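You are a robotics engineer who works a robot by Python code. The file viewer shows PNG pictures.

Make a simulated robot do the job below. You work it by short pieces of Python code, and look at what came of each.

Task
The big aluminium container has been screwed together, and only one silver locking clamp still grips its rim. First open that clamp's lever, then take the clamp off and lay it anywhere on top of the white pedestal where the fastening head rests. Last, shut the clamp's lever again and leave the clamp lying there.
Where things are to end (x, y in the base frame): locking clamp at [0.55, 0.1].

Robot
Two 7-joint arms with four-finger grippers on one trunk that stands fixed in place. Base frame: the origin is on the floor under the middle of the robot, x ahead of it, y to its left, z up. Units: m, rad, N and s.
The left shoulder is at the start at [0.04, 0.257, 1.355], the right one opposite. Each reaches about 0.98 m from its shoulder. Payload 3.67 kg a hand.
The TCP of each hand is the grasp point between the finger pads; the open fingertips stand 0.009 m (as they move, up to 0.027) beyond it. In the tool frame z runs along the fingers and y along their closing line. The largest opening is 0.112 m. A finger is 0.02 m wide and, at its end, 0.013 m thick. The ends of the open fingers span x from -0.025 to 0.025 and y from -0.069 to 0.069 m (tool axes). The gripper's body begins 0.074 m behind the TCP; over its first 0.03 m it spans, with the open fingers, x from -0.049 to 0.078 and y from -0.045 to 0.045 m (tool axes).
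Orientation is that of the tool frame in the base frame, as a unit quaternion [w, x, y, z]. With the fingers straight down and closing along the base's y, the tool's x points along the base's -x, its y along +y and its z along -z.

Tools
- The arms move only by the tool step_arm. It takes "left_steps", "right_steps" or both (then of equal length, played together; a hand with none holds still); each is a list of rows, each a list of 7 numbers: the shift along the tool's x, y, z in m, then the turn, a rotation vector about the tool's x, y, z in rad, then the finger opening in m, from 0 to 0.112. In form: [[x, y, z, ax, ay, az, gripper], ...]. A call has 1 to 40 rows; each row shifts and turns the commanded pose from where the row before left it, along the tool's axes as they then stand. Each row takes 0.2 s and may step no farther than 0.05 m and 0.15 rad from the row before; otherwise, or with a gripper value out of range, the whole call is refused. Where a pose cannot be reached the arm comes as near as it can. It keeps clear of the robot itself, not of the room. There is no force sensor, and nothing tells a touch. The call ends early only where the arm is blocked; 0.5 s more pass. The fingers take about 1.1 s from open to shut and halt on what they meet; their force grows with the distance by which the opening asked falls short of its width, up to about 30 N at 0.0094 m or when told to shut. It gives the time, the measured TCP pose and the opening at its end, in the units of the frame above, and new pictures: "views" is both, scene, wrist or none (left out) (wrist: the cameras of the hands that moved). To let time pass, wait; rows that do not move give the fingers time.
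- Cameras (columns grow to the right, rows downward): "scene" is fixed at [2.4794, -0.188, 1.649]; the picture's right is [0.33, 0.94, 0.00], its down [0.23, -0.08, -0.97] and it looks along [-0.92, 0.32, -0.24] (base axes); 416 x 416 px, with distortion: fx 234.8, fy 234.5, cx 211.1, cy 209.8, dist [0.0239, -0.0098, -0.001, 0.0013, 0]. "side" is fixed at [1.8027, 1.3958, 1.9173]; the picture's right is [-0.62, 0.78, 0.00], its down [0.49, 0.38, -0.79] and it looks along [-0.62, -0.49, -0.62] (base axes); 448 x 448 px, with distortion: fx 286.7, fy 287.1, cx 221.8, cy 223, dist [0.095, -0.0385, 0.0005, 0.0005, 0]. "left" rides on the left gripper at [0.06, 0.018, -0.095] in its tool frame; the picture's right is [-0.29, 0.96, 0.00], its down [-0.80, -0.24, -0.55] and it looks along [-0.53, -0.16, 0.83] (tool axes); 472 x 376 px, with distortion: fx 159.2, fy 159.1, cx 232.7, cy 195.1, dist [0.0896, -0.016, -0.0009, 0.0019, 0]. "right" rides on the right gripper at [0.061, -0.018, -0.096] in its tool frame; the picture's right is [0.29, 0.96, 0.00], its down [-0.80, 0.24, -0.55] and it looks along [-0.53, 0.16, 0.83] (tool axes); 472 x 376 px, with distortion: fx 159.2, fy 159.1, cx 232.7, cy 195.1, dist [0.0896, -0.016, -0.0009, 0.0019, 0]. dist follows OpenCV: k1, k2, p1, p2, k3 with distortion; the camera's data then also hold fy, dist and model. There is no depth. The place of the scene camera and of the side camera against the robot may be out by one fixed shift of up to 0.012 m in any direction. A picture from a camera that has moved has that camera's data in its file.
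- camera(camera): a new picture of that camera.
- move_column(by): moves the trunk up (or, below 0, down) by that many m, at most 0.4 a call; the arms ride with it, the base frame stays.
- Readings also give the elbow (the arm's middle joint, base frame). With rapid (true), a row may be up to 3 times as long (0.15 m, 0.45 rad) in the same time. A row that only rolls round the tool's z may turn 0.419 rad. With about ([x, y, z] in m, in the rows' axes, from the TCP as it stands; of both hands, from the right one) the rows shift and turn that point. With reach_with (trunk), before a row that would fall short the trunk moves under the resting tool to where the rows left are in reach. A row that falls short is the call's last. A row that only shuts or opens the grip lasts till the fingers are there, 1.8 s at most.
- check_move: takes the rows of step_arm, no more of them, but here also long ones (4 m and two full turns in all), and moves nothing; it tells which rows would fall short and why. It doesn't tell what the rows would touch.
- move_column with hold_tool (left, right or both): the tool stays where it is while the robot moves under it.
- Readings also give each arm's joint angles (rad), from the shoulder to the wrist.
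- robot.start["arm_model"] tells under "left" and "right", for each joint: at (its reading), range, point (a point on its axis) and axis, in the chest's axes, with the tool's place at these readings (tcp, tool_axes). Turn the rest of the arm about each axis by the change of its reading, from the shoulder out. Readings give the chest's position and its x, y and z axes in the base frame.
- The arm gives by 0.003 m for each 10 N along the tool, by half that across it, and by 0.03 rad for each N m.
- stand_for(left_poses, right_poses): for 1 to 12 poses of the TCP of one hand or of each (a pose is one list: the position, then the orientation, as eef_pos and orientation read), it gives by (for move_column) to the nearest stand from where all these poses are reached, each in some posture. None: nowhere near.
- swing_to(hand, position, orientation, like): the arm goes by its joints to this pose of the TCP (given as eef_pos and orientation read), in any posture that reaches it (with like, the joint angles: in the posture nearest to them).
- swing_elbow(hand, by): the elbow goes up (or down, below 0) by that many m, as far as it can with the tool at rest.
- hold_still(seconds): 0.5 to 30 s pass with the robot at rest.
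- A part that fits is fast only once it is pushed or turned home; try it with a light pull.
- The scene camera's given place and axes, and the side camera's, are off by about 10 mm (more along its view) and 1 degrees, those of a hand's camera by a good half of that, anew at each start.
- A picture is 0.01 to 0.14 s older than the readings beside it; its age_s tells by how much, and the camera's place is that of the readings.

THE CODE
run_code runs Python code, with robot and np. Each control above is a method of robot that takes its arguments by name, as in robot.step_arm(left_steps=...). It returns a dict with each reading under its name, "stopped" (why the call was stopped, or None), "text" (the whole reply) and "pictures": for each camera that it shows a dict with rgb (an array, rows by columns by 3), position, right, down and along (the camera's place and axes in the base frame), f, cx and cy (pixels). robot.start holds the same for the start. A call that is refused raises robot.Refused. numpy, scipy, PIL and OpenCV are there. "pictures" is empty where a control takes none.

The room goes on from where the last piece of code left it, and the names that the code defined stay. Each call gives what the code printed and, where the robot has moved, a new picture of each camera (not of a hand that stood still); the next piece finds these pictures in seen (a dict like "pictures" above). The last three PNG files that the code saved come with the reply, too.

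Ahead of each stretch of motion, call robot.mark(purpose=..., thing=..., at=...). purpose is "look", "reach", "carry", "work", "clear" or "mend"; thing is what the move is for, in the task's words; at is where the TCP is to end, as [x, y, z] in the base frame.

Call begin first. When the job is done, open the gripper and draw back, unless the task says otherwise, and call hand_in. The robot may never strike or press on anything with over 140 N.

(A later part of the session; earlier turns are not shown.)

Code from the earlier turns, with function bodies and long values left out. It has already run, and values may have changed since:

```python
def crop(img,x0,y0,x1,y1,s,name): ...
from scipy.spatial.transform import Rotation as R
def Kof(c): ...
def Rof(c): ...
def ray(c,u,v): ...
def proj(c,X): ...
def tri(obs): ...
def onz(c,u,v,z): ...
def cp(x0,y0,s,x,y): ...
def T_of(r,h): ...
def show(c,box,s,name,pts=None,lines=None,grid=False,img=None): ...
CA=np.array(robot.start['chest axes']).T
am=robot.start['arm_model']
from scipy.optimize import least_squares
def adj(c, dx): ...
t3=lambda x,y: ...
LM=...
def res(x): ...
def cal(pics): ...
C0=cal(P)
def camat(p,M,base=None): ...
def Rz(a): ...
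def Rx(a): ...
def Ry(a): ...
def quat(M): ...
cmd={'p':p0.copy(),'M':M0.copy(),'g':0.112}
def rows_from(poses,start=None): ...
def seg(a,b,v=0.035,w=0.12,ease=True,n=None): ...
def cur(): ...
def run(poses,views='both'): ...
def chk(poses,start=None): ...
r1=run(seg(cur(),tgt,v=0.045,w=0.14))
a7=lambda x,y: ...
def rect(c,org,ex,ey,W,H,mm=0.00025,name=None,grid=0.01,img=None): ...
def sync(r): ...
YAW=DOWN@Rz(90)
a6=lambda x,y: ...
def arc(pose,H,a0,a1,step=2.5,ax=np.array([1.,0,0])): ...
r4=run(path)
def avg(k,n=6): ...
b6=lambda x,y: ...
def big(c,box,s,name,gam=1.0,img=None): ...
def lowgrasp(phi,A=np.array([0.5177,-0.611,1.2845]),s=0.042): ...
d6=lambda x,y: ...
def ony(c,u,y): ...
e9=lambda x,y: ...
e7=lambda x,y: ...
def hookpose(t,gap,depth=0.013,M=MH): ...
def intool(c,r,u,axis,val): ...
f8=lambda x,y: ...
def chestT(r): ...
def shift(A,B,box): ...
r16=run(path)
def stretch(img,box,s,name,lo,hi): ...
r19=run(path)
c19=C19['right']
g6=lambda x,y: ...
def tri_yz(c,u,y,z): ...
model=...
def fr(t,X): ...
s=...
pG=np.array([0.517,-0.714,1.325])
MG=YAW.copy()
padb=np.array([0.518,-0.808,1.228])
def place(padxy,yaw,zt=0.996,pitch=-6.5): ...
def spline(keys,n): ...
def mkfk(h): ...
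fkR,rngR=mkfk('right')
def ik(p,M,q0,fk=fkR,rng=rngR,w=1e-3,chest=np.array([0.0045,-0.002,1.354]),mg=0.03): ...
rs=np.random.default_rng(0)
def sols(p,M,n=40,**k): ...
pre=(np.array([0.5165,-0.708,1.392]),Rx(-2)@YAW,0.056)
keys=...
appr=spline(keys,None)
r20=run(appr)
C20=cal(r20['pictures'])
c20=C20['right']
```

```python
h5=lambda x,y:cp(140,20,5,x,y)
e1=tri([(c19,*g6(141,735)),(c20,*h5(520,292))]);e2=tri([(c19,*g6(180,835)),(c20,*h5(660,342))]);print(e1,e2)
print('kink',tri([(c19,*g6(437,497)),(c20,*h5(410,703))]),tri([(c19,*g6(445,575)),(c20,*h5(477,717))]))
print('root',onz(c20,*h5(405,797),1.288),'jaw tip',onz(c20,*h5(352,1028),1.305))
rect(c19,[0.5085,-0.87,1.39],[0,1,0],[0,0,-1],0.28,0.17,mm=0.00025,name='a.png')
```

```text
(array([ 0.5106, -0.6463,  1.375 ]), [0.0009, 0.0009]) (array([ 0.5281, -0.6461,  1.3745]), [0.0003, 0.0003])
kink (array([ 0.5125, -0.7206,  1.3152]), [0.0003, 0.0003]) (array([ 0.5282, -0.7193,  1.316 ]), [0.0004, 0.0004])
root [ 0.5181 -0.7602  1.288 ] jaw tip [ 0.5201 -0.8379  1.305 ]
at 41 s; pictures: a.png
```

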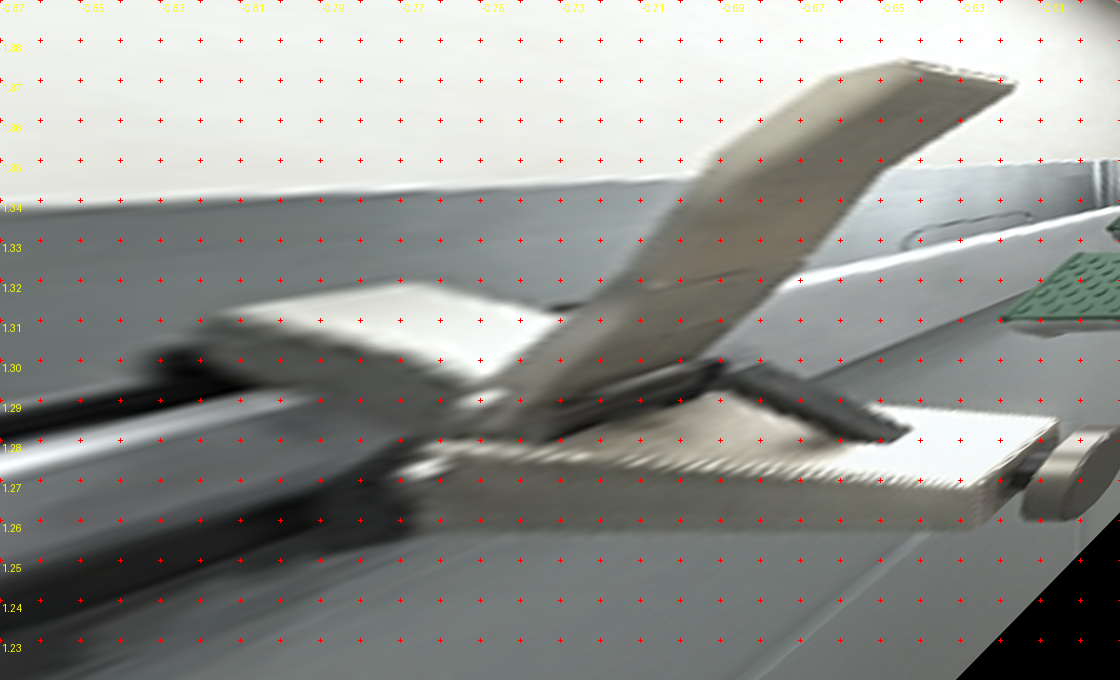

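```python
pG=np.array([0.5193,-0.718,1.324])
off=T_of(r20,'right')[0]-cmd['p']
Mfix=R.from_rotvec([-0.004,-0.002,0.007]).as_matrix()
MGc=Mfix@YAW
pGc=pG-off*np.array([0.7,0.5,0.5])
robot.mark(purpose='reach',thing="locking clamp",at=list(pG))
r21=run(seg(cur(),(pGc,MGc,0.036),v=0.022)+[(pGc,MGc,0.0)],views='wrist')
C21=cal(r21['pictures']);c21=C21['right']
show(c21,(130,0,370,280),4,'a.png')
if 0.015<r21['right_opening']<0.023:
    robot.mark(purpose='carry',thing="locking clamp",at=list(pG+[0,0,0.025]))
    r22=run([(pGc+np.array([0,0,z]),MGc,0.0) for z in (0.005,0.014,0.025)])
    C22=cal(r22['pictures']);c22=C22['right']
    show(c22,(130,0,370,280),4,'b.png')
    rect(C0['scene'],[0.518,-0.90,1.42],[0,1,0],[0,0,-1],0.34,0.22,mm=0.0003,name='c.png',img=avg('scene'))
```

```text
t 42.7 stopped None pos [ 0.5175 -0.7163  1.3235] err [-0.0001  0.0008  0.0001] rot err [ 0.001  0.002 -0.004] open 0.0182 elbow [0.145, -0.5715, 1.4755] q [-0.546, 1.984, 0.569, 1.037, 1.88, -1.728, 1.281] chest [0.0046, -0.0027, 1.3547]
t 43.8 stopped None pos [ 0.5183 -0.7176  1.3498] err [ 0.0007 -0.0005  0.0014] rot err [ 0.01  -0.001 -0.007] open 0.0182 elbow [0.1498, -0.5645, 1.4864] q [-0.545, 2.021, 0.581, 0.979, 1.902, -1.768, 1.255] chest [0.006, -0.0034, 1.3546]
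at 44 s; pictures: scene, right, side, a.png, b.png, c.png
```

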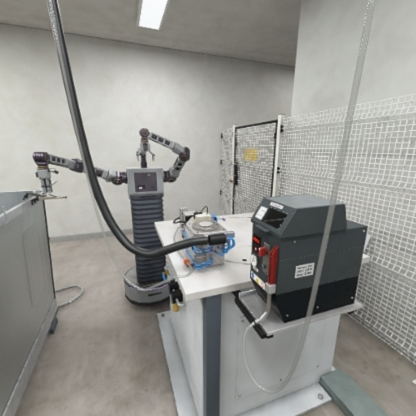

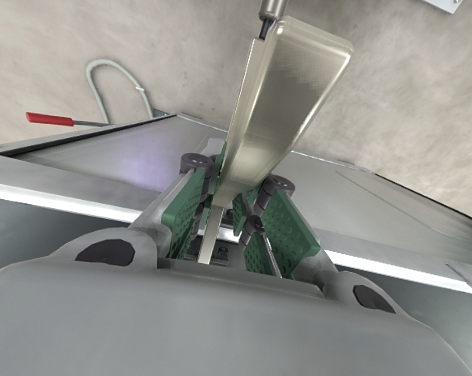

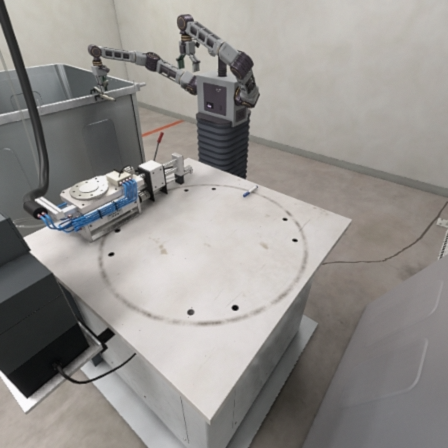

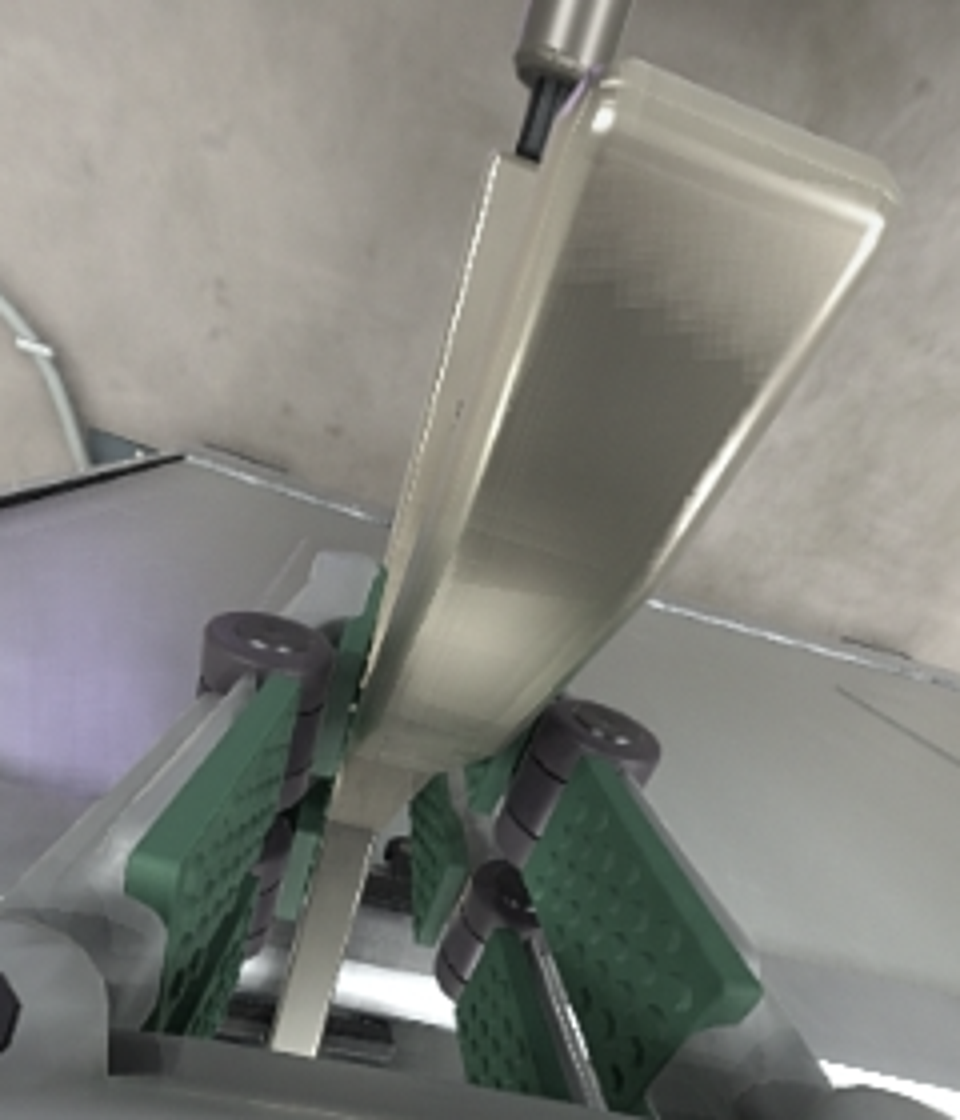

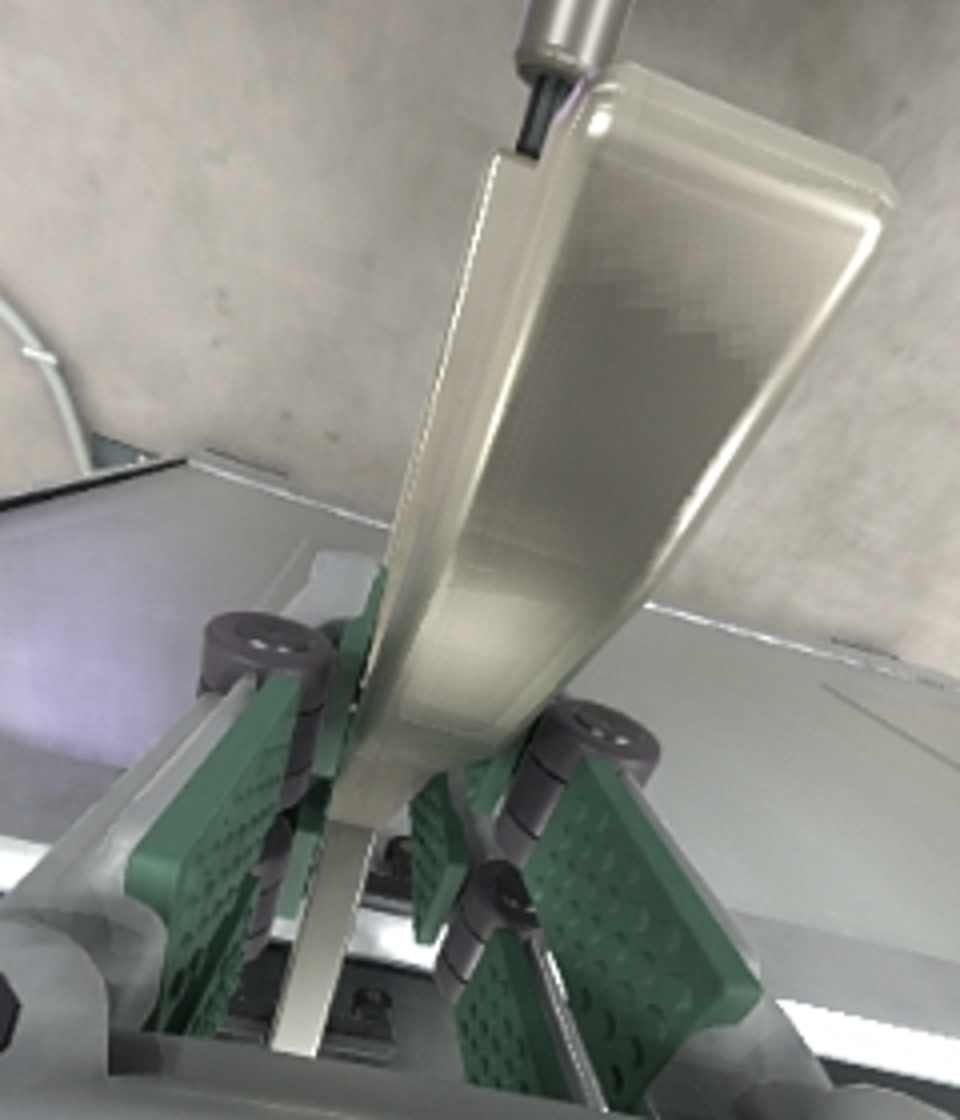

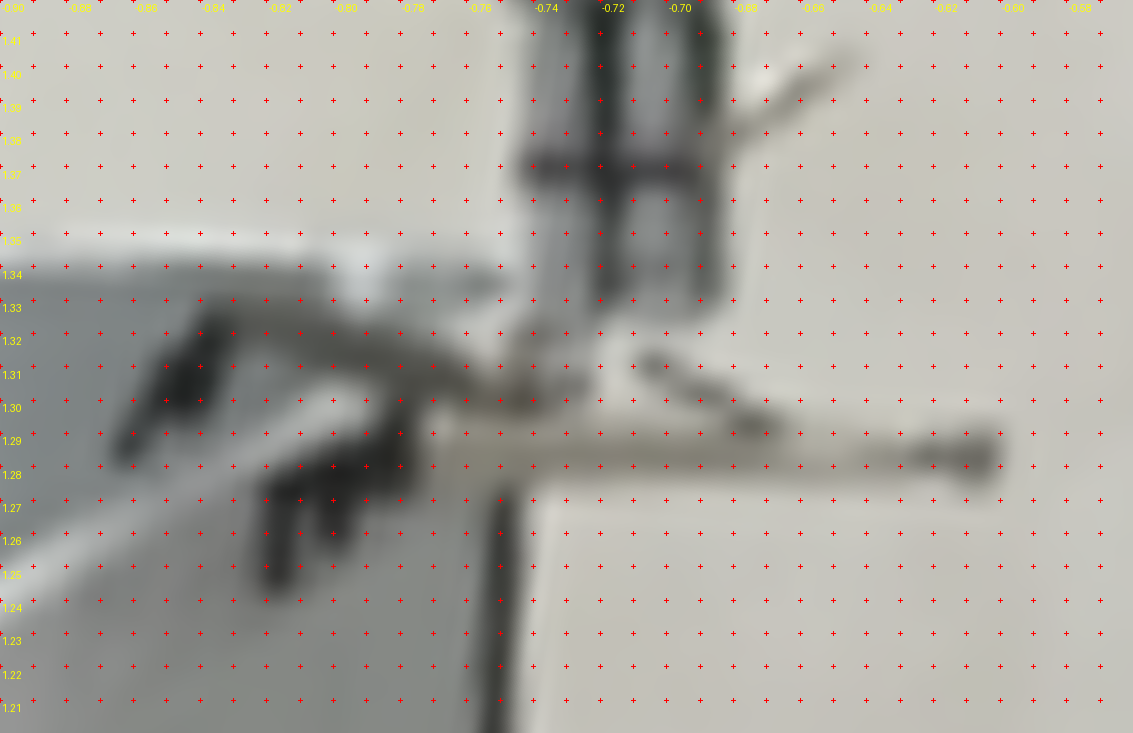

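```python
p22,M22=T_of(r22,'right')
CL=(np.array([[0.49,-0.808,1.251],[0.546,-0.808,1.251],[0.49,-0.858,1.284],[0.546,-0.858,1.284],[0.518,-0.605,1.276],[0.518,-0.645,1.40]])-p22)@M22
qn=np.array(r22['right_joint angles'])
def evalp(qa,qb,n=21):
    out=[]
    for t in np.linspace(0,1,n):
        p,M,js,_=fkR(qa+(qb-qa)*t,full=True);pts=p+CL@M.T
        out.append((p,np.degrees(np.arccos(-M[2,2])),pts,js[3],np.degrees(np.arctan2(M[1,0],M[0,0]))))
    return out
def summ(o):
    P_=np.array([a[0] for a in o]);a,b=P_[0],P_[-1];u=(b-a)/max(np.linalg.norm(b-a),1e-6)
    dev=max(np.linalg.norm(p-a-u*np.clip((p-a)@u,0,np.linalg.norm(b-a))) for p in P_)
    return dict(tilt=round(max(x[1] for x in o)),dev=round(dev,3),sink=round(min(a[2],b[2])-P_[:,2].min(),3),ymin=round(min(x[2][:,1].min() for x in o),3),xmin=round(min(x[2][:,0].min() for x in o),3),zmin=round(min(x[2][:,2].min() for x in o),3),len=round(np.linalg.norm(np.diff(P_,axis=0),axis=1).sum(),2))
res_=[]
for S_ in [(0.50,-0.55,1.38),(0.48,-0.42,1.36),(0.42,-0.45,1.33),(0.45,-0.35,1.30),(0.38,-0.5,1.33),(0.45,-0.5,1.28)]:
    qa,e=ik(np.array(S_),YAW,qn)
    for T_ in [(0.53,0.12,1.19),(0.52,-0.08,1.20),(0.50,-0.25,1.22),(0.48,-0.35,1.25)]:
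        for q1_ in (0.9,1.3,1.7,2.1):
            qb,e2=ik(np.array(T_),Rz(15)@YAW,np.array([q1_,0.4,-q1_-0.1,1.5,1.4,-1.6,2.0]))
            if e2<2e-3: res_.append((S_,T_,qa.round(2),qb.round(2),summ(evalp(qa,qb))))
res_.sort(key=lambda r:r[4]['tilt']+100*r[4]['dev']+300*max(0,r[4]['sink']-0.03))
for r in res_[:14]: print(r)
```

```text
code45:9: RuntimeWarning: invalid value encountered in arccos
  out.append((p,np.degrees(np.arccos(-M[2,2])),pts,js[3],np.degrees(np.arctan2(M[1,0],M[0,0]))))
Traceback (most recent call last):
  File "code45", line 21, in <module>
    if e2<2e-3: res_.append((S_,T_,qa.round(2),qb.round(2),summ(evalp(qa,qb))))
                                                           ~~~~^^^^^^^^^^^^^^
  File "code45", line 14, in summ
    return dict(tilt=round(max(x[1] for x in o)),dev=round(dev,3),sink=round(min(a[2],b[2])-P_[:,2].min(),3),ymin=round(min(x[2][:,1].min() for x in o),3),xmin=round(min(x[2][:,0].min() for x in o),3),zmin=round(min(x[2][:,2].min() for x in o),3),len=round(np.linalg.norm(np.diff(P_,axis=0),axis=1).sum(),2))
                     ~~~~~^^^^^^^^^^^^^^^^^^^^^^
ValueError: cannot convert float NaN to integer
at 44 s; pictures: none, as the robot has not moved
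```

```python
def evalp(qa,qb,n=21):
    out=[]
    for t in np.linspace(0,1,n):
        p,M,js,_=fkR(qa+(qb-qa)*t,full=True);pts=p+CL@M.T
        out.append((p,np.degrees(np.arccos(np.clip(-M[2,2],-1,1))),pts,js[3],np.degrees(np.arctan2(M[1,0],M[0,0]))))
    return out
res_=[]
for S_ in [(0.50,-0.55,1.38),(0.48,-0.42,1.36),(0.42,-0.45,1.33),(0.45,-0.35,1.30),(0.38,-0.5,1.33),(0.45,-0.5,1.28)]:
    qa,e=ik(np.array(S_),YAW,qn)
    for T_ in [(0.53,0.12,1.19),(0.52,-0.08,1.20),(0.50,-0.25,1.22),(0.48,-0.35,1.25)]:
        for q1_ in (0.9,1.3,1.7,2.1):
            qb,e2=ik(np.array(T_),Rz(15)@YAW,np.array([q1_,0.4,-q1_-0.1,1.5,1.4,-1.6,2.0]))
            if e2<2e-3: res_.append((S_,T_,qa.round(2),qb.round(2),{k:float(v) for k,v in summ(evalp(qa,qb)).items()}))
res_.sort(key=lambda r:r[4]['tilt']+100*r[4]['dev']+300*max(0,r[4]['sink']-0.03))
for r in res_[:10]: print(r)
print()
for r in [r for r in res_ if r[1][1]>0.1][:6]: print(r)
```

```text
((0.45, -0.5, 1.28), (0.48, -0.35, 1.25), array([-0.37,  1.64,  0.68,  1.87,  1.73, -1.84,  1.93]), array([ 1.15,  1.19, -0.8 ,  1.99,  1.58, -1.98,  2.05]), {'tilt': 6.0, 'dev': 0.039, 'sink': 0.018, 'ymin': -0.645, 'xmin': 0.403, 'zmin': 1.125, 'len': 0.2})
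((0.45, -0.5, 1.28), (0.48, -0.35, 1.25), array([-0.37,  1.64,  0.68,  1.87,  1.73, -1.84,  1.93]), array([ 1.47,  1.26, -1.17,  1.99,  1.67, -1.86,  2.04]), {'tilt': 7.0, 'dev': 0.035, 'sink': 0.016, 'ymin': -0.643, 'xmin': 0.408, 'zmin': 1.125, 'len': 0.19})
((0.42, -0.45, 1.33), (0.48, -0.35, 1.25), array([-0.29,  1.68,  0.72,  1.97,  1.85, -1.92,  2.08]), array([ 1.15,  1.19, -0.8 ,  1.99,  1.58, -1.98,  2.05]), {'tilt': 6.0, 'dev': 0.052, 'sink': 0.003, 'ymin': -0.607, 'xmin': 0.381, 'zmin': 1.142, 'len': 0.2})
((0.42, -0.45, 1.33), (0.48, -0.35, 1.25), array([-0.29,  1.68,  0.72,  1.97,  1.85, -1.92,  2.08]), array([ 1.47,  1.26, -1.17,  1.99,  1.67, -1.86,  2.04]), {'tilt': 7.0, 'dev': 0.045, 'sink': 0.002, 'ymin': -0.602, 'xmin': 0.384, 'zmin': 1.142, 'len': 0.19})
((0.38, -0.5, 1.33), (0.48, -0.35, 1.25), array([ 0.43,  2.23, -0.3 ,  2.  ,  2.2 , -1.51,  1.74]), array([ 1.15,  1.19, -0.8 ,  1.99,  1.58, -1.98,  2.05]), {'tilt': 7.0, 'dev': 0.054, 'sink': 0.009, 'ymin': -0.643, 'xmin': 0.349, 'zmin': 1.133, 'len': 0.24})
((0.45, -0.5, 1.28), (0.48, -0.35, 1.25), array([-0.37,  1.64,  0.68,  1.87,  1.73, -1.84,  1.93]), array([ 1.88,  1.28, -1.63,  1.99,  1.75, -1.75,  2.03]), {'tilt': 9.0, 'dev': 0.034, 'sink': 0.017, 'ymin': -0.642, 'xmin': 0.412, 'zmin': 1.121, 'len': 0.19})
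((0.42, -0.45, 1.33), (0.48, -0.35, 1.25), array([-0.29,  1.68,  0.72,  1.97,  1.85, -1.92,  2.08]), array([ 1.88,  1.28, -1.63,  1.99,  1.75, -1.75,  2.03]), {'tilt': 9.0, 'dev': 0.041, 'sink': 0.002, 'ymin': -0.598, 'xmin': 0.386, 'zmin': 1.139, 'len': 0.18})
((0.42, -0.45, 1.33), (0.48, -0.35, 1.25), array([-0.29,  1.68,  0.72,  1.97,  1.85, -1.92,  2.08]), array([ 2.29,  1.25, -2.09,  1.99,  1.84, -1.64,  2.  ]), {'tilt': 12.0, 'dev': 0.036, 'sink': 0.004, 'ymin': -0.595, 'xmin': 0.387, 'zmin': 1.133, 'len': 0.19})
((0.45, -0.5, 1.28), (0.48, -0.35, 1.25), array([-0.37,  1.64,  0.68,  1.87,  1.73, -1.84,  1.93]), array([ 2.29,  1.25, -2.09,  1.99,  1.84, -1.64,  2.  ]), {'tilt': 12.0, 'dev': 0.036, 'sink': 0.022, 'ymin': -0.641, 'xmin': 0.415, 'zmin': 1.112, 'len': 0.2})
((0.38, -0.5, 1.33), (0.48, -0.35, 1.25), array([ 0.43,  2.23, -0.3 ,  2.  ,  2.2 , -1.51,  1.74]), array([ 1.47,  1.26, -1.17,  1.99,  1.67, -1.86,  2.04]), {'tilt': 10.0, 'dev': 0.061, 'sink': 0.014, 'ymin': -0.647, 'xmin': 0.342, 'zmin': 1.124, 'len': 0.26})

((0.38, -0.5, 1.33), (0.53, 0.12, 1.19), array([ 0.43,  2.23, -0.3 ,  2.  ,  2.2 , -1.51,  1.74]), array([ 1.49,  0.07, -1.34,  1.38,  1.44, -1.78,  2.6 ]), {'tilt': 28.0, 'dev': 0.171, 'sink': 0.041, 'ymin': -0.644, 'xmin': 0.351, 'zmin': 1.018, 'len': 0.79})
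((0.38, -0.5, 1.33), (0.53, 0.12, 1.19), array([ 0.43,  2.23, -0.3 ,  2.  ,  2.2 , -1.51,  1.74]), array([ 1.69,  0.09, -1.57,  1.38,  1.68, -1.6 ,  2.6 ]), {'tilt': 33.0, 'dev': 0.155, 'sink': 0.021, 'ymin': -0.642, 'xmin': 0.351, 'zmin': 1.035, 'len': 0.77})
((0.38, -0.5, 1.33), (0.53, 0.12, 1.19), array([ 0.43,  2.23, -0.3 ,  2.  ,  2.2 , -1.51,  1.74]), array([ 1.31,  0.  , -1.13,  1.38,  1.21, -1.94,  2.56]), {'tilt': 23.0, 'dev': 0.187, 'sink': 0.06, 'ymin': -0.646, 'xmin': 0.351, 'zmin': 1.004, 'len': 0.81})
((0.38, -0.5, 1.33), (0.53, 0.12, 1.19), array([ 0.43,  2.23, -0.3 ,  2.  ,  2.2 , -1.51,  1.74]), array([ 1.88,  0.07, -1.8 ,  1.38,  1.92, -1.43,  2.57]), {'tilt': 39.0, 'dev': 0.14, 'sink': 0.003, 'ymin': -0.641, 'xmin': 0.351, 'zmin': 1.046, 'len': 0.75})
((0.42, -0.45, 1.33), (0.53, 0.12, 1.19), array([-0.29,  1.68,  0.72,  1.97,  1.85, -1.92,  2.08]), array([ 1.69,  0.09, -1.57,  1.38,  1.68, -1.6 ,  2.6 ]), {'tilt': 41.0, 'dev': 0.143, 'sink': 0.02, 'ymin': -0.604, 'xmin': 0.379, 'zmin': 1.029, 'len': 0.73})
((0.45, -0.35, 1.3), (0.53, 0.12, 1.19), array([-0.35,  1.97,  0.62,  2.03,  2.02, -1.61,  2.23]), array([ 1.69,  0.09, -1.57,  1.38,  1.68, -1.6 ,  2.6 ]), {'tilt': 42.0, 'dev': 0.145, 'sink': 0.031, 'ymin': -0.551, 'xmin': 0.395, 'zmin': 1.017, 'len': 0.73})
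at 44 s; pictures: none, as the robot has not moved
```

```python
S_=np.array([0.455,-0.50,1.30])
keys=[cur(),(cmd['p']+np.array([0,0.006,0.034]),MGc,0.0),(np.array([0.505,-0.63,1.385]),Rz(3)@MGc,0.0),(S_,Rz(8)@MGc,0.0)]
path=spline(keys,13)
print(np.array([p for p,M,g in path]).round(3));chk(path)
robot.mark(purpose='carry',thing="locking clamp",at=[0.535,0.16,1.082])
r23=run(path)
C23=cal(r23['pictures']);c23=C23['right']
qa=np.array(r23['right_joint angles']);res_=[]
for T_ in [(0.52,-0.08,1.20),(0.51,-0.16,1.22),(0.50,-0.25,1.23),(0.48,-0.35,1.25)]:
    for q1_ in (0.9,1.2,1.5,1.8,2.1):
        qb,e2=ik(np.array(T_),Rz(15)@YAW,np.array([q1_,0.6,-q1_+0.1,1.7,1.5,-1.7,2.0]))
        if e2<2e-3: res_.append((T_,qb.round(2),{k:float(v) for k,v in summ(evalp(qa,qb)).items()}))
for r in res_: print(r)
```

```text
[[ 0.518 -0.716  1.366]
 [ 0.518 -0.712  1.381]
 [ 0.517 -0.702  1.383]
 [ 0.514 -0.678  1.384]
 [ 0.508 -0.647  1.385]
 [ 0.503 -0.621  1.385]
 [ 0.497 -0.598  1.38 ]
 [ 0.49  -0.575  1.37 ]
 [ 0.482 -0.555  1.357]
 [ 0.474 -0.537  1.341]
 [ 0.467 -0.521  1.326]
 [ 0.46  -0.509  1.311]
 [ 0.455 -0.5    1.3  ]]
every row is in reach
t 46.8 stopped None pos [ 0.4563 -0.5008  1.3004] err [ 0.0013 -0.0008  0.0004] rot err [ 0.01   0.    -0.004] open 0.0182 elbow [0.0805, -0.6038, 1.4149] q [-0.195, 1.709, 0.52, 1.847, 1.798, -1.834, 1.784] chest [0.0056, -0.0033, 1.3547]
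((0.52, -0.08, 1.2), array([ 1.25,  0.52, -1.04,  1.81,  1.37, -1.98,  2.48]), {'tilt': 19.0, 'dev': 0.117, 'sink': 0.046, 'ymin': -0.648, 'xmin': 0.409, 'zmin': 1.03, 'len': 0.55})
((0.52, -0.08, 1.2), array([ 1.33,  0.56, -1.14,  1.81,  1.44, -1.91,  2.49]), {'tilt': 19.0, 'dev': 0.11, 'sink': 0.04, 'ymin': -0.646, 'xmin': 0.412, 'zmin': 1.036, 'len': 0.54})
((0.52, -0.08, 1.2), array([ 1.53,  0.61, -1.37,  1.81,  1.58, -1.75,  2.5 ]), {'tilt': 22.0, 'dev': 0.098, 'sink': 0.027, 'ymin': -0.644, 'xmin': 0.418, 'zmin': 1.047, 'len': 0.52})
((0.52, -0.08, 1.2), array([ 1.74,  0.63, -1.61,  1.81,  1.72, -1.6 ,  2.49]), {'tilt': 25.0, 'dev': 0.087, 'sink': 0.015, 'ymin': -0.642, 'xmin': 0.424, 'zmin': 1.056, 'len': 0.5})
((0.52, -0.08, 1.2), array([ 1.95,  0.6 , -1.84,  1.81,  1.86, -1.45,  2.46]), {'tilt': 29.0, 'dev': 0.079, 'sink': 0.006, 'ymin': -0.641, 'xmin': 0.428, 'zmin': 1.064, 'len': 0.5})
((0.51, -0.16, 1.22), array([ 1.26,  0.73, -1.  ,  1.91,  1.46, -1.98,  2.4 ]), {'tilt': 15.0, 'dev': 0.09, 'sink': 0.035, 'ymin': -0.646, 'xmin': 0.411, 'zmin': 1.066, 'len': 0.44})
((0.51, -0.16, 1.22), array([ 1.32,  0.76, -1.07,  1.91,  1.5 , -1.93,  2.4 ]), {'tilt': 15.0, 'dev': 0.087, 'sink': 0.032, 'ymin': -0.645, 'xmin': 0.413, 'zmin': 1.068, 'len': 0.43})
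((0.51, -0.16, 1.22), array([ 1.54,  0.82, -1.33,  1.91,  1.63, -1.78,  2.4 ]), {'tilt': 17.0, 'dev': 0.077, 'sink': 0.023, 'ymin': -0.643, 'xmin': 0.419, 'zmin': 1.075, 'len': 0.42})
((0.51, -0.16, 1.22), array([ 1.79,  0.84, -1.61,  1.91,  1.75, -1.64,  2.39]), {'tilt': 20.0, 'dev': 0.07, 'sink': 0.016, 'ymin': -0.641, 'xmin': 0.424, 'zmin': 1.08, 'len': 0.41})
((0.51, -0.16, 1.22), array([ 2.02,  0.81, -1.88,  1.91,  1.87, -1.5 ,  2.35]), {'tilt': 24.0, 'dev': 0.064, 'sink': 0.01, 'ymin': -0.641, 'xmin': 0.428, 'zmin': 1.082, 'len': 0.41})
((0.5, -0.25, 1.23), array([ 1.21,  0.95, -0.92,  1.97,  1.52, -1.98,  2.25]), {'tilt': 10.0, 'dev': 0.069, 'sink': 0.022, 'ymin': -0.645, 'xmin': 0.412, 'zmin': 1.095, 'len': 0.33})
((0.5, -0.25, 1.23), array([ 1.29,  0.98, -1.01,  1.97,  1.55, -1.93,  2.25]), {'tilt': 11.0, 'dev': 0.066, 'sink': 0.02, 'ymin': -0.645, 'xmin': 0.414, 'zmin': 1.096, 'len': 0.32})
((0.5, -0.25, 1.23), array([ 1.55,  1.04, -1.31,  1.97,  1.66, -1.8 ,  2.25]), {'tilt': 13.0, 'dev': 0.06, 'sink': 0.015, 'ymin': -0.643, 'xmin': 0.419, 'zmin': 1.099, 'len': 0.31})
((0.5, -0.25, 1.23), array([ 1.82,  1.06, -1.62,  1.97,  1.75, -1.68,  2.23]), {'tilt': 15.0, 'dev': 0.056, 'sink': 0.013, 'ymin': -0.642, 'xmin': 0.424, 'zmin': 1.099, 'len': 0.31})
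((0.5, -0.25, 1.23), array([ 2.09,  1.03, -1.93,  1.97,  1.85, -1.56,  2.2 ]), {'tilt': 18.0, 'dev': 0.053, 'sink': 0.012, 'ymin': -0.641, 'xmin': 0.427, 'zmin': 1.096, 'len': 0.31})
((0.48, -0.35, 1.25), array([ 1.15,  1.19, -0.8 ,  1.99,  1.58, -1.98,  2.05]), {'tilt': 6.0, 'dev': 0.047, 'sink': 0.011, 'ymin': -0.646, 'xmin': 0.414, 'zmin': 1.132, 'len': 0.21})
((0.48, -0.35, 1.25), array([ 1.28,  1.23, -0.95,  1.99,  1.62, -1.92,  2.05]), {'tilt': 6.0, 'dev': 0.045, 'sink': 0.01, 'ymin': -0.645, 'xmin': 0.416, 'zmin': 1.132, 'len': 0.2})
((0.48, -0.35, 1.25), array([ 1.57,  1.27, -1.28,  1.99,  1.69, -1.83,  2.04]), {'tilt': 8.0, 'dev': 0.042, 'sink': 0.01, 'ymin': -0.644, 'xmin': 0.419, 'zmin': 1.131, 'len': 0.2})
((0.48, -0.35, 1.25), array([ 1.87,  1.28, -1.62,  1.99,  1.75, -1.76,  2.03]), {'tilt': 9.0, 'dev': 0.042, 'sink': 0.011, 'ymin': -0.643, 'xmin': 0.421, 'zmin': 1.127, 'len': 0.2})
((0.48, -0.35, 1.25), array([ 2.17,  1.27, -1.95,  1.99,  1.81, -1.68,  2.01]), {'tilt': 11.0, 'dev': 0.042, 'sink': 0.014, 'ymin': -0.643, 'xmin': 0.423, 'zmin': 1.122, 'len': 0.2})
at 47 s; pictures: scene, right, side
```

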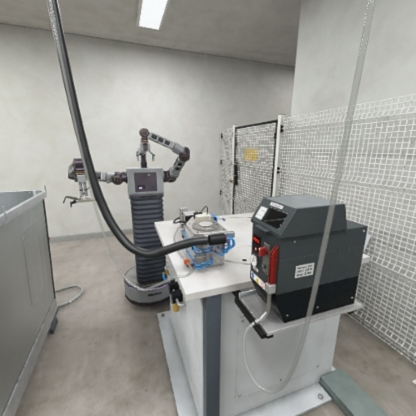

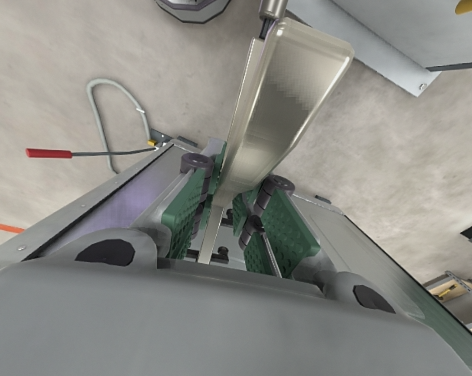

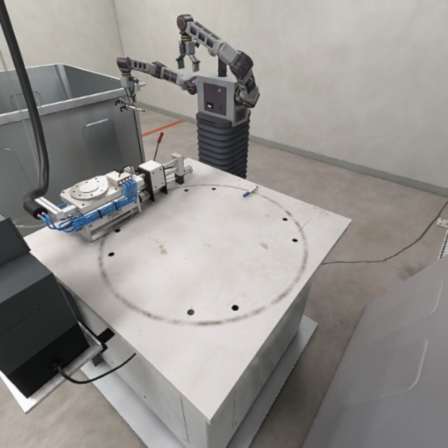

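```python
T_=np.array([0.50,-0.25,1.235]);MT=Rz(15)@YAW
r24=robot.swing_to(hand='right',position=list(T_),orientation=quat(MT),like=[1.55,1.04,-1.31,1.97,1.66,-1.8,2.25])
print(r24['text'])
cmd['p'],cmd['M']=T_.copy(),MT.copy()
c24=cal(robot.camera(camera='right')['pictures'])['right']
pP,MP=None,None
```

```text
Traceback (most recent call last):
  File "code48", line 3, in <module>
    r24=robot.swing_to(hand='right',position=list(T_),orientation=quat(MT),like=[1.55,1.04,-1.31,1.97,1.66,-1.8,2.25])
Refused: it found no way there; nothing moved
at 47 s; pictures: scene, side
```

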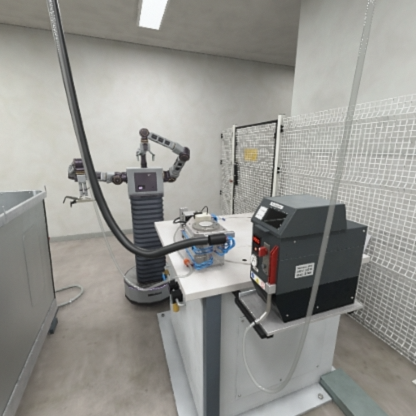

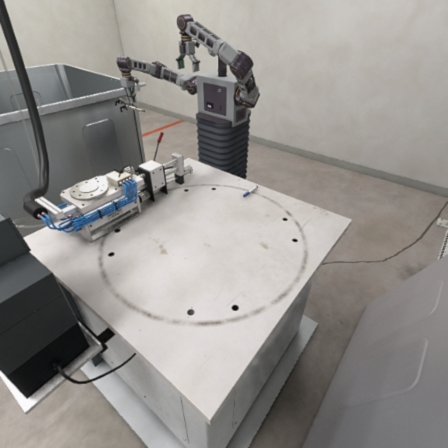

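```python
p23,M23=T_of(r23,'right')
for via in [[(0.47,-0.35,1.26)],[(0.43,-0.48,1.24),(0.46,-0.33,1.2)],[(0.42,-0.42,1.28)],[(0.44,-0.5,1.2),(0.46,-0.3,1.17)]]:
    keys=[cur()]+[(np.array(v),Rz(12)@YAW,0.0) for v in via]+[(np.array([0.53,0.12,1.17]),Rz(25)@YAW,0.0)]
    path=spline(keys,None);print(via,len(path));chk(path)
```

```text
[(0.47, -0.35, 1.26)] 20
right hand would fall short: row 14, 15, 16, 17, 18, 19, 20 (row 14: joint 1, 2 at its end (1 is at the shoulder); short by 0.025 m and 0.017 rad; another posture of the arm reaches the last pose; with reach_with the robot looks for a place from which the rows are in reach)
[(0.43, -0.48, 1.24), (0.46, -0.33, 1.2)] 22
right hand would fall short: row 16, 17, 18, 19, 20, 21, 22 (row 16: joint 1, 2 at its end (1 is at the shoulder); short by 0.037 m and 0.017 rad; another posture of the arm reaches the last pose; with reach_with the robot looks for a place from which the rows are in reach)
[(0.42, -0.42, 1.28)] 21
right hand would fall short: row 15, 16, 17, 18, 19, 20, 21 (row 15: joint 1, 2 at its end (1 is at the shoulder); short by 0.012 m and 0.0 rad; another posture of the arm reaches the last pose; with reach_with the robot looks for a place from which the rows are in reach)
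[(0.44, -0.5, 1.2), (0.46, -0.3, 1.17)] 23
right hand would fall short: row 17, 18, 19, 20, 21, 22, 23 (row 17: joint 1, 2 at its end (1 is at the shoulder); short by 0.035 m and 0.017 rad; another posture of the arm reaches the last pose; with reach_with the robot looks for a place from which the rows are in reach)
at 47 s; pictures: scene, side
```

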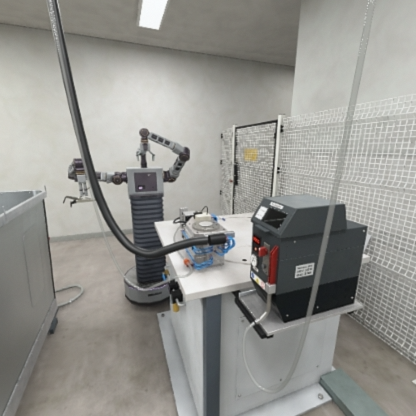

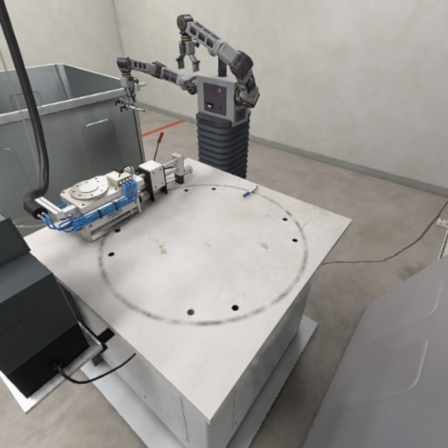

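```python
r24=None
for T_,yw,q1_ in [((0.48,-0.35,1.26),13,1.5),((0.47,-0.42,1.28),10,1.5),((0.46,-0.46,1.29),9,1.4)]:
    MT=Rz(yw)@YAW;qb,e=ik(np.array(T_),MT,np.array([q1_,1.3,-q1_+0.3,1.9,1.7,-1.8,2.0]))
    print(T_,qb.round(2),e,{k:float(v) for k,v in summ(evalp(qa,qb)).items()})
    try:
        r24=robot.swing_to(hand='right',position=list(T_),orientation=[float(a) for a in quat(MT)],like=[float(a) for a in qb])
        cmd['p'],cmd['M']=np.array(T_),MT.copy();print(r24['text']);break
    except robot.Refused as ex: print('refused',ex)
```

```text
(0.48, -0.35, 1.26) [ 1.52  1.26 -1.21  1.98  1.69 -1.87  2.08] 6.189429898820787e-07 {'tilt': 8.0, 'dev': 0.042, 'sink': 0.014, 'ymin': -0.644, 'xmin': 0.417, 'zmin': 1.137, 'len': 0.2}
refused it found no way there; nothing moved
(0.47, -0.42, 1.28) [ 1.54  1.38 -1.18  1.93  1.7  -1.91  1.97] 4.082290127668031e-07 {'tilt': 5.0, 'dev': 0.033, 'sink': 0.013, 'ymin': -0.649, 'xmin': 0.415, 'zmin': 1.161, 'len': 0.13}
refused it found no way there; nothing moved
(0.46, -0.46, 1.29) [ 1.45  1.44 -1.06  1.9   1.69 -1.95  1.89] 7.097402642657844e-07 {'tilt': 4.0, 'dev': 0.028, 'sink': 0.011, 'ymin': -0.654, 'xmin': 0.414, 'zmin': 1.176, 'len': 0.09}
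time_s: 54.0
left_eef_pos: [0.3524, -0.011, 1.5428]
left_orientation: [-0.001, -0.001, 1.0, -0.001]
left_opening: 0.1121
left_joint angles: [2.293, 0.356, -1.332, 1.595, -0.824, 1.963, -1.658]
left_elbow: [0.2899, 0.3508, 1.5929]
right_eef_pos: [0.4601, -0.4593, 1.294]
right_orientation: [0.003, 0.651, 0.759, 0.001]
right_opening: 0.0182
right_joint angles: [1.211, 1.429, -0.798, 1.922, 1.663, -1.972, 1.908]
right_elbow: [0.1182, -0.5991, 1.3552]
trunk travel left (down, up): [-0.476, 0.038]
chest position: [0.0056, -0.0034, 1.3604]
chest axes: [[1.0, 0.0001, -0.0041], [-0.0001, 1.0, 0.0023], [0.0041, -0.0023, 1.0]]
at 54 s; pictures: scene, right, left, side
```

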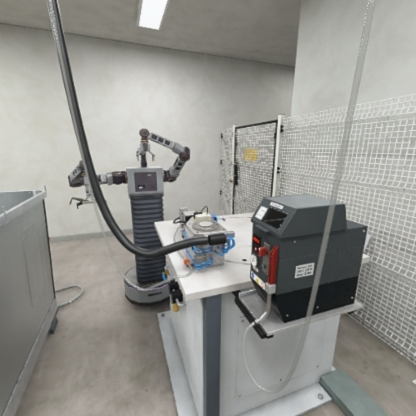

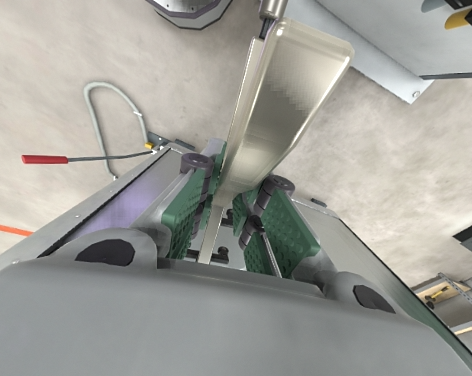

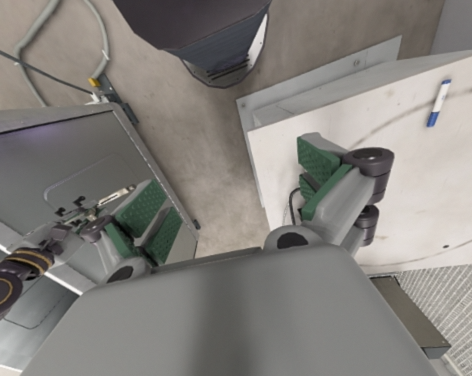

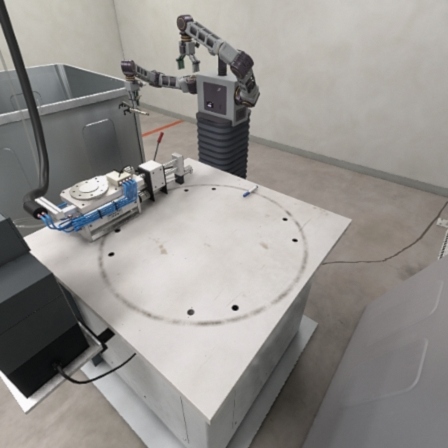

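```python
sync(r24);cmd['g']=0.0
p21,M21=T_of(r21,'right')
padT=M21.T@(np.array([0.5185,-0.808,1.2275])-p21)
def place(padxy,yaw,zt=0.996,pitch=-6.7):
    M=Rz(yaw)@Rx(pitch)@M21;return np.array([*padxy,zt])-M@padT,M
pP,MP=place((0.578,0.068),25);print(pP,padT)
hov=pP+np.array([0,0,0.045])
keys=[cur(),(np.array([0.50,-0.2,1.245]),Rz(16)@Rx(-2)@YAW,0.0),(np.array([0.528,0.09,1.185]),MP,0.0),(hov,MP,0.0)]
path=spline(keys,None);print(len(path),max(np.linalg.norm(r[:3]) for r in rows_from(path)))
chk(path+[(pP,MP,0.0),(pP+Rz(25)@np.array([0,0.07,0.07]),MP,0.0),(pP+Rz(25)@np.array([0,0.09,-0.035]),MP,0.0)])
robot.mark(purpose='carry',thing="locking clamp",at=list(pP))
r25=run(path)
C25=cal(r25['pictures']);c25=C25['right']
show(c25,(0,0,472,300),3,'a.png',lines=[[[0.445,0.5,.996],[0.445,0.021,.996],[0.9,0.021,.996]]])
```

```text
[0.53387077 0.16026923 1.08064568] [-0.09143053  0.00074098  0.09625902]
21 0.04028463724112026
every row is in reach
t 59.5 stopped None pos [0.5325 0.1601 1.1233] err [-0.0014 -0.0002 -0.0023] rot err [-0.     0.011  0.002] open 0.0182 elbow [0.3892, -0.1974, 1.3488] q [1.548, -0.077, -1.567, 1.25, 1.477, -1.662, 2.456] chest [0.0069, 0.0007, 1.3558]
at 59 s; pictures: scene, right, left, side, a.png
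```

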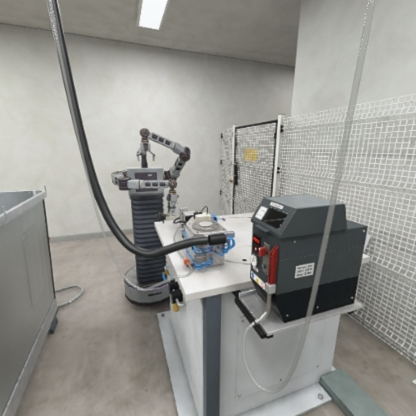

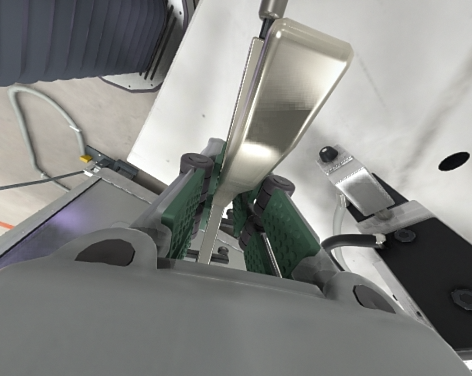

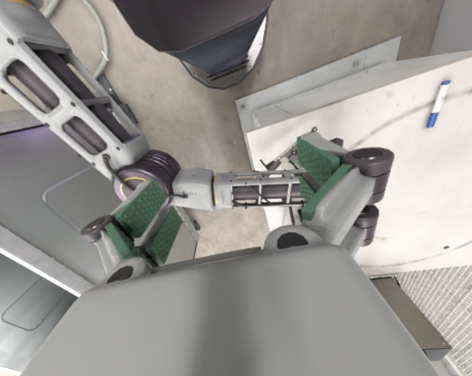

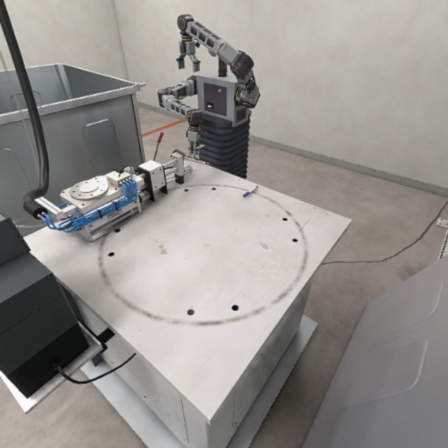

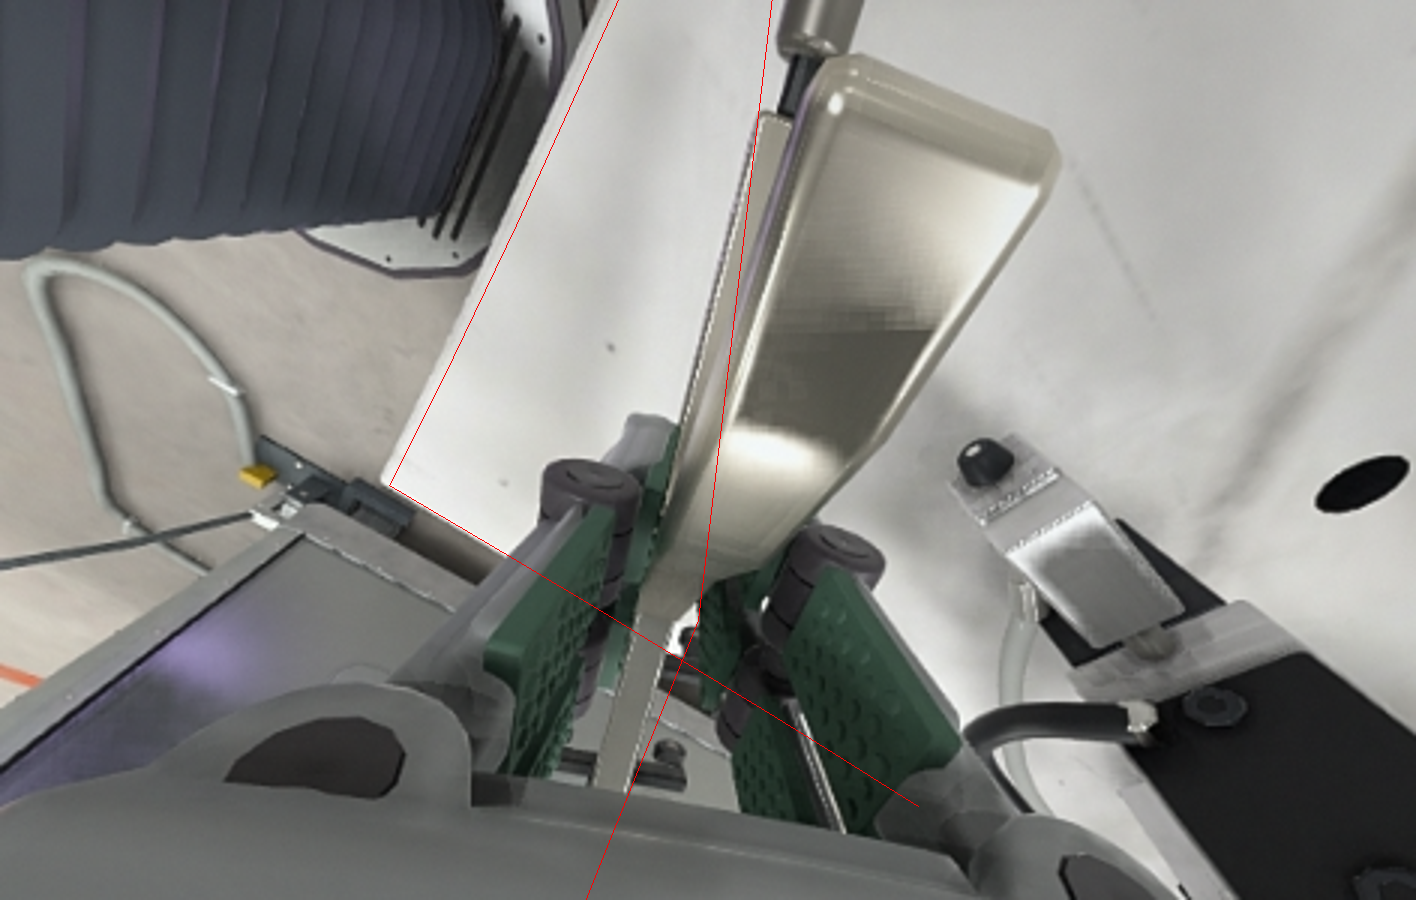

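```python
o=[(c25,*t3(381,481)),(C0['right'],*LM['pc1']['right']),(C0['left'],*LM['pc1']['left'])]
print(tri(o),tri(o[:2]),tri([o[0],o[2]]))
print('hole',tri([(c25,*t3(1362,485)),(C0['side'],*t3(559,571))]))
print('spot',tri([(c25,*t3(610,347)),(C0['left'],*proj(C0['left'],[0.494,0.148,0.996])[0])]))
lc2=cal(robot.camera(camera='left')['pictures'])['left']
p25,M25=T_of(r25,'right')
show(lc2,(240,110,340,210),10,'a.png',p25+CL@M25.T)
print((p25+CL@M25.T).round(4))
```

```text
(array([0.4433, 0.0209, 0.9964]), [0.0021, 0.002, 0.0008]) (array([0.4431, 0.0203, 0.9962]), [0.002, 0.002]) (array([0.4424, 0.022 , 0.9982]), [0.001, 0.001])
hole (array([0.7761, 0.3152, 0.9945]), [0.0003, 0.0003])
spot (array([0.4921, 0.1482, 0.9981]), [0.0014, 0.0014])
[[0.5493 0.0556 1.0365]
 [0.5999 0.0795 1.0358]
 [0.5692 0.0145 1.0753]
 [0.6198 0.0384 1.0746]
 [0.4874 0.2526 1.0365]
 [0.4994 0.2309 1.1644]]
at 59 s; pictures: a.png
```

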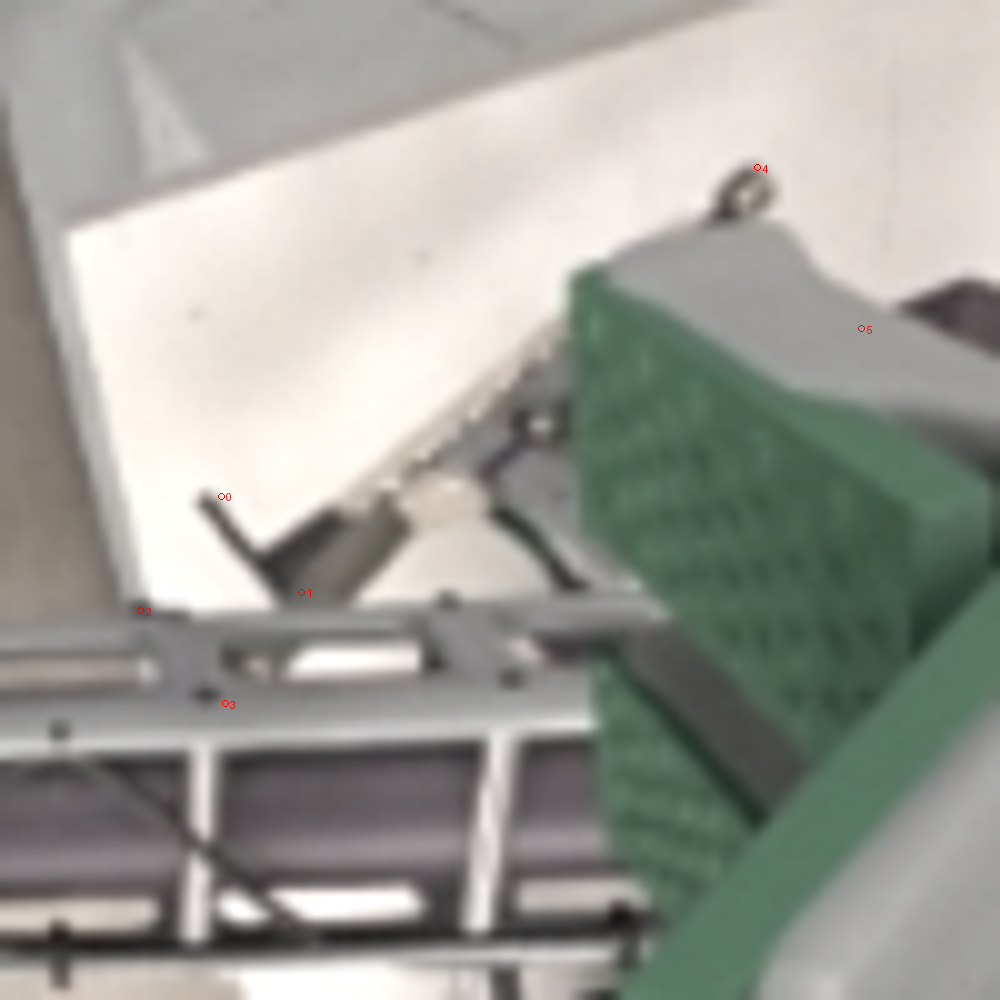

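```python
h0=cmd['p'].copy();MPc=R.from_rotvec([0,-0.006,0]).as_matrix()@MP
path=[(h0+np.array([0.002*min(1,d/0.03),0.005*min(1,d/0.03),-d]),MPc,0.0) for d in (0.010,0.022,0.032,0.037,0.040,0.0425)]
r26=run(path)
C26=cal(r26['pictures']);c26=C26['right']
a=c25['rgb'];b=c26['rgb']
for k,bx in {'lever end':(330,35,356,60),'handle end':(248,32,268,44),'knob':(258,6,280,22),'pad':(216,244,230,258)}.items(): print(k,shift(a,b,bx))
show(c26,(130,0,370,280),4,'a.png')
print(r25['chest axes'],r26['chest axes'])
```

```text
t 60.8 stopped None pos [0.5316 0.1669 1.0893] err [-0.0043  0.0016  0.0062] rot err [-0.006  0.004  0.001] open 0.0182 elbow [0.3864, -0.184, 1.3314] q [1.501, -0.106, -1.599, 1.21, 1.431, -1.625, 2.449] chest [0.0034, -0.0002, 1.3563]
lever end (array([-0.12, -0.81]), np.float64(1.9))
handle end (array([ 1.83, -7.64]), np.float64(27.7))
knob (array([-0.26,  0.52]), np.float64(21.7))
pad (array([-0.13,  0.34]), np.float64(5.7))
[[1.0, 0.0, -0.005], [0.0, 1.0, -0.0007], [0.005, 0.0007, 1.0]] [[1.0, 0.0, -0.0033], [0.0, 1.0, -0.0005], [0.0033, 0.0005, 1.0]]
at 61 s; pictures: scene, right, side, a.png
```

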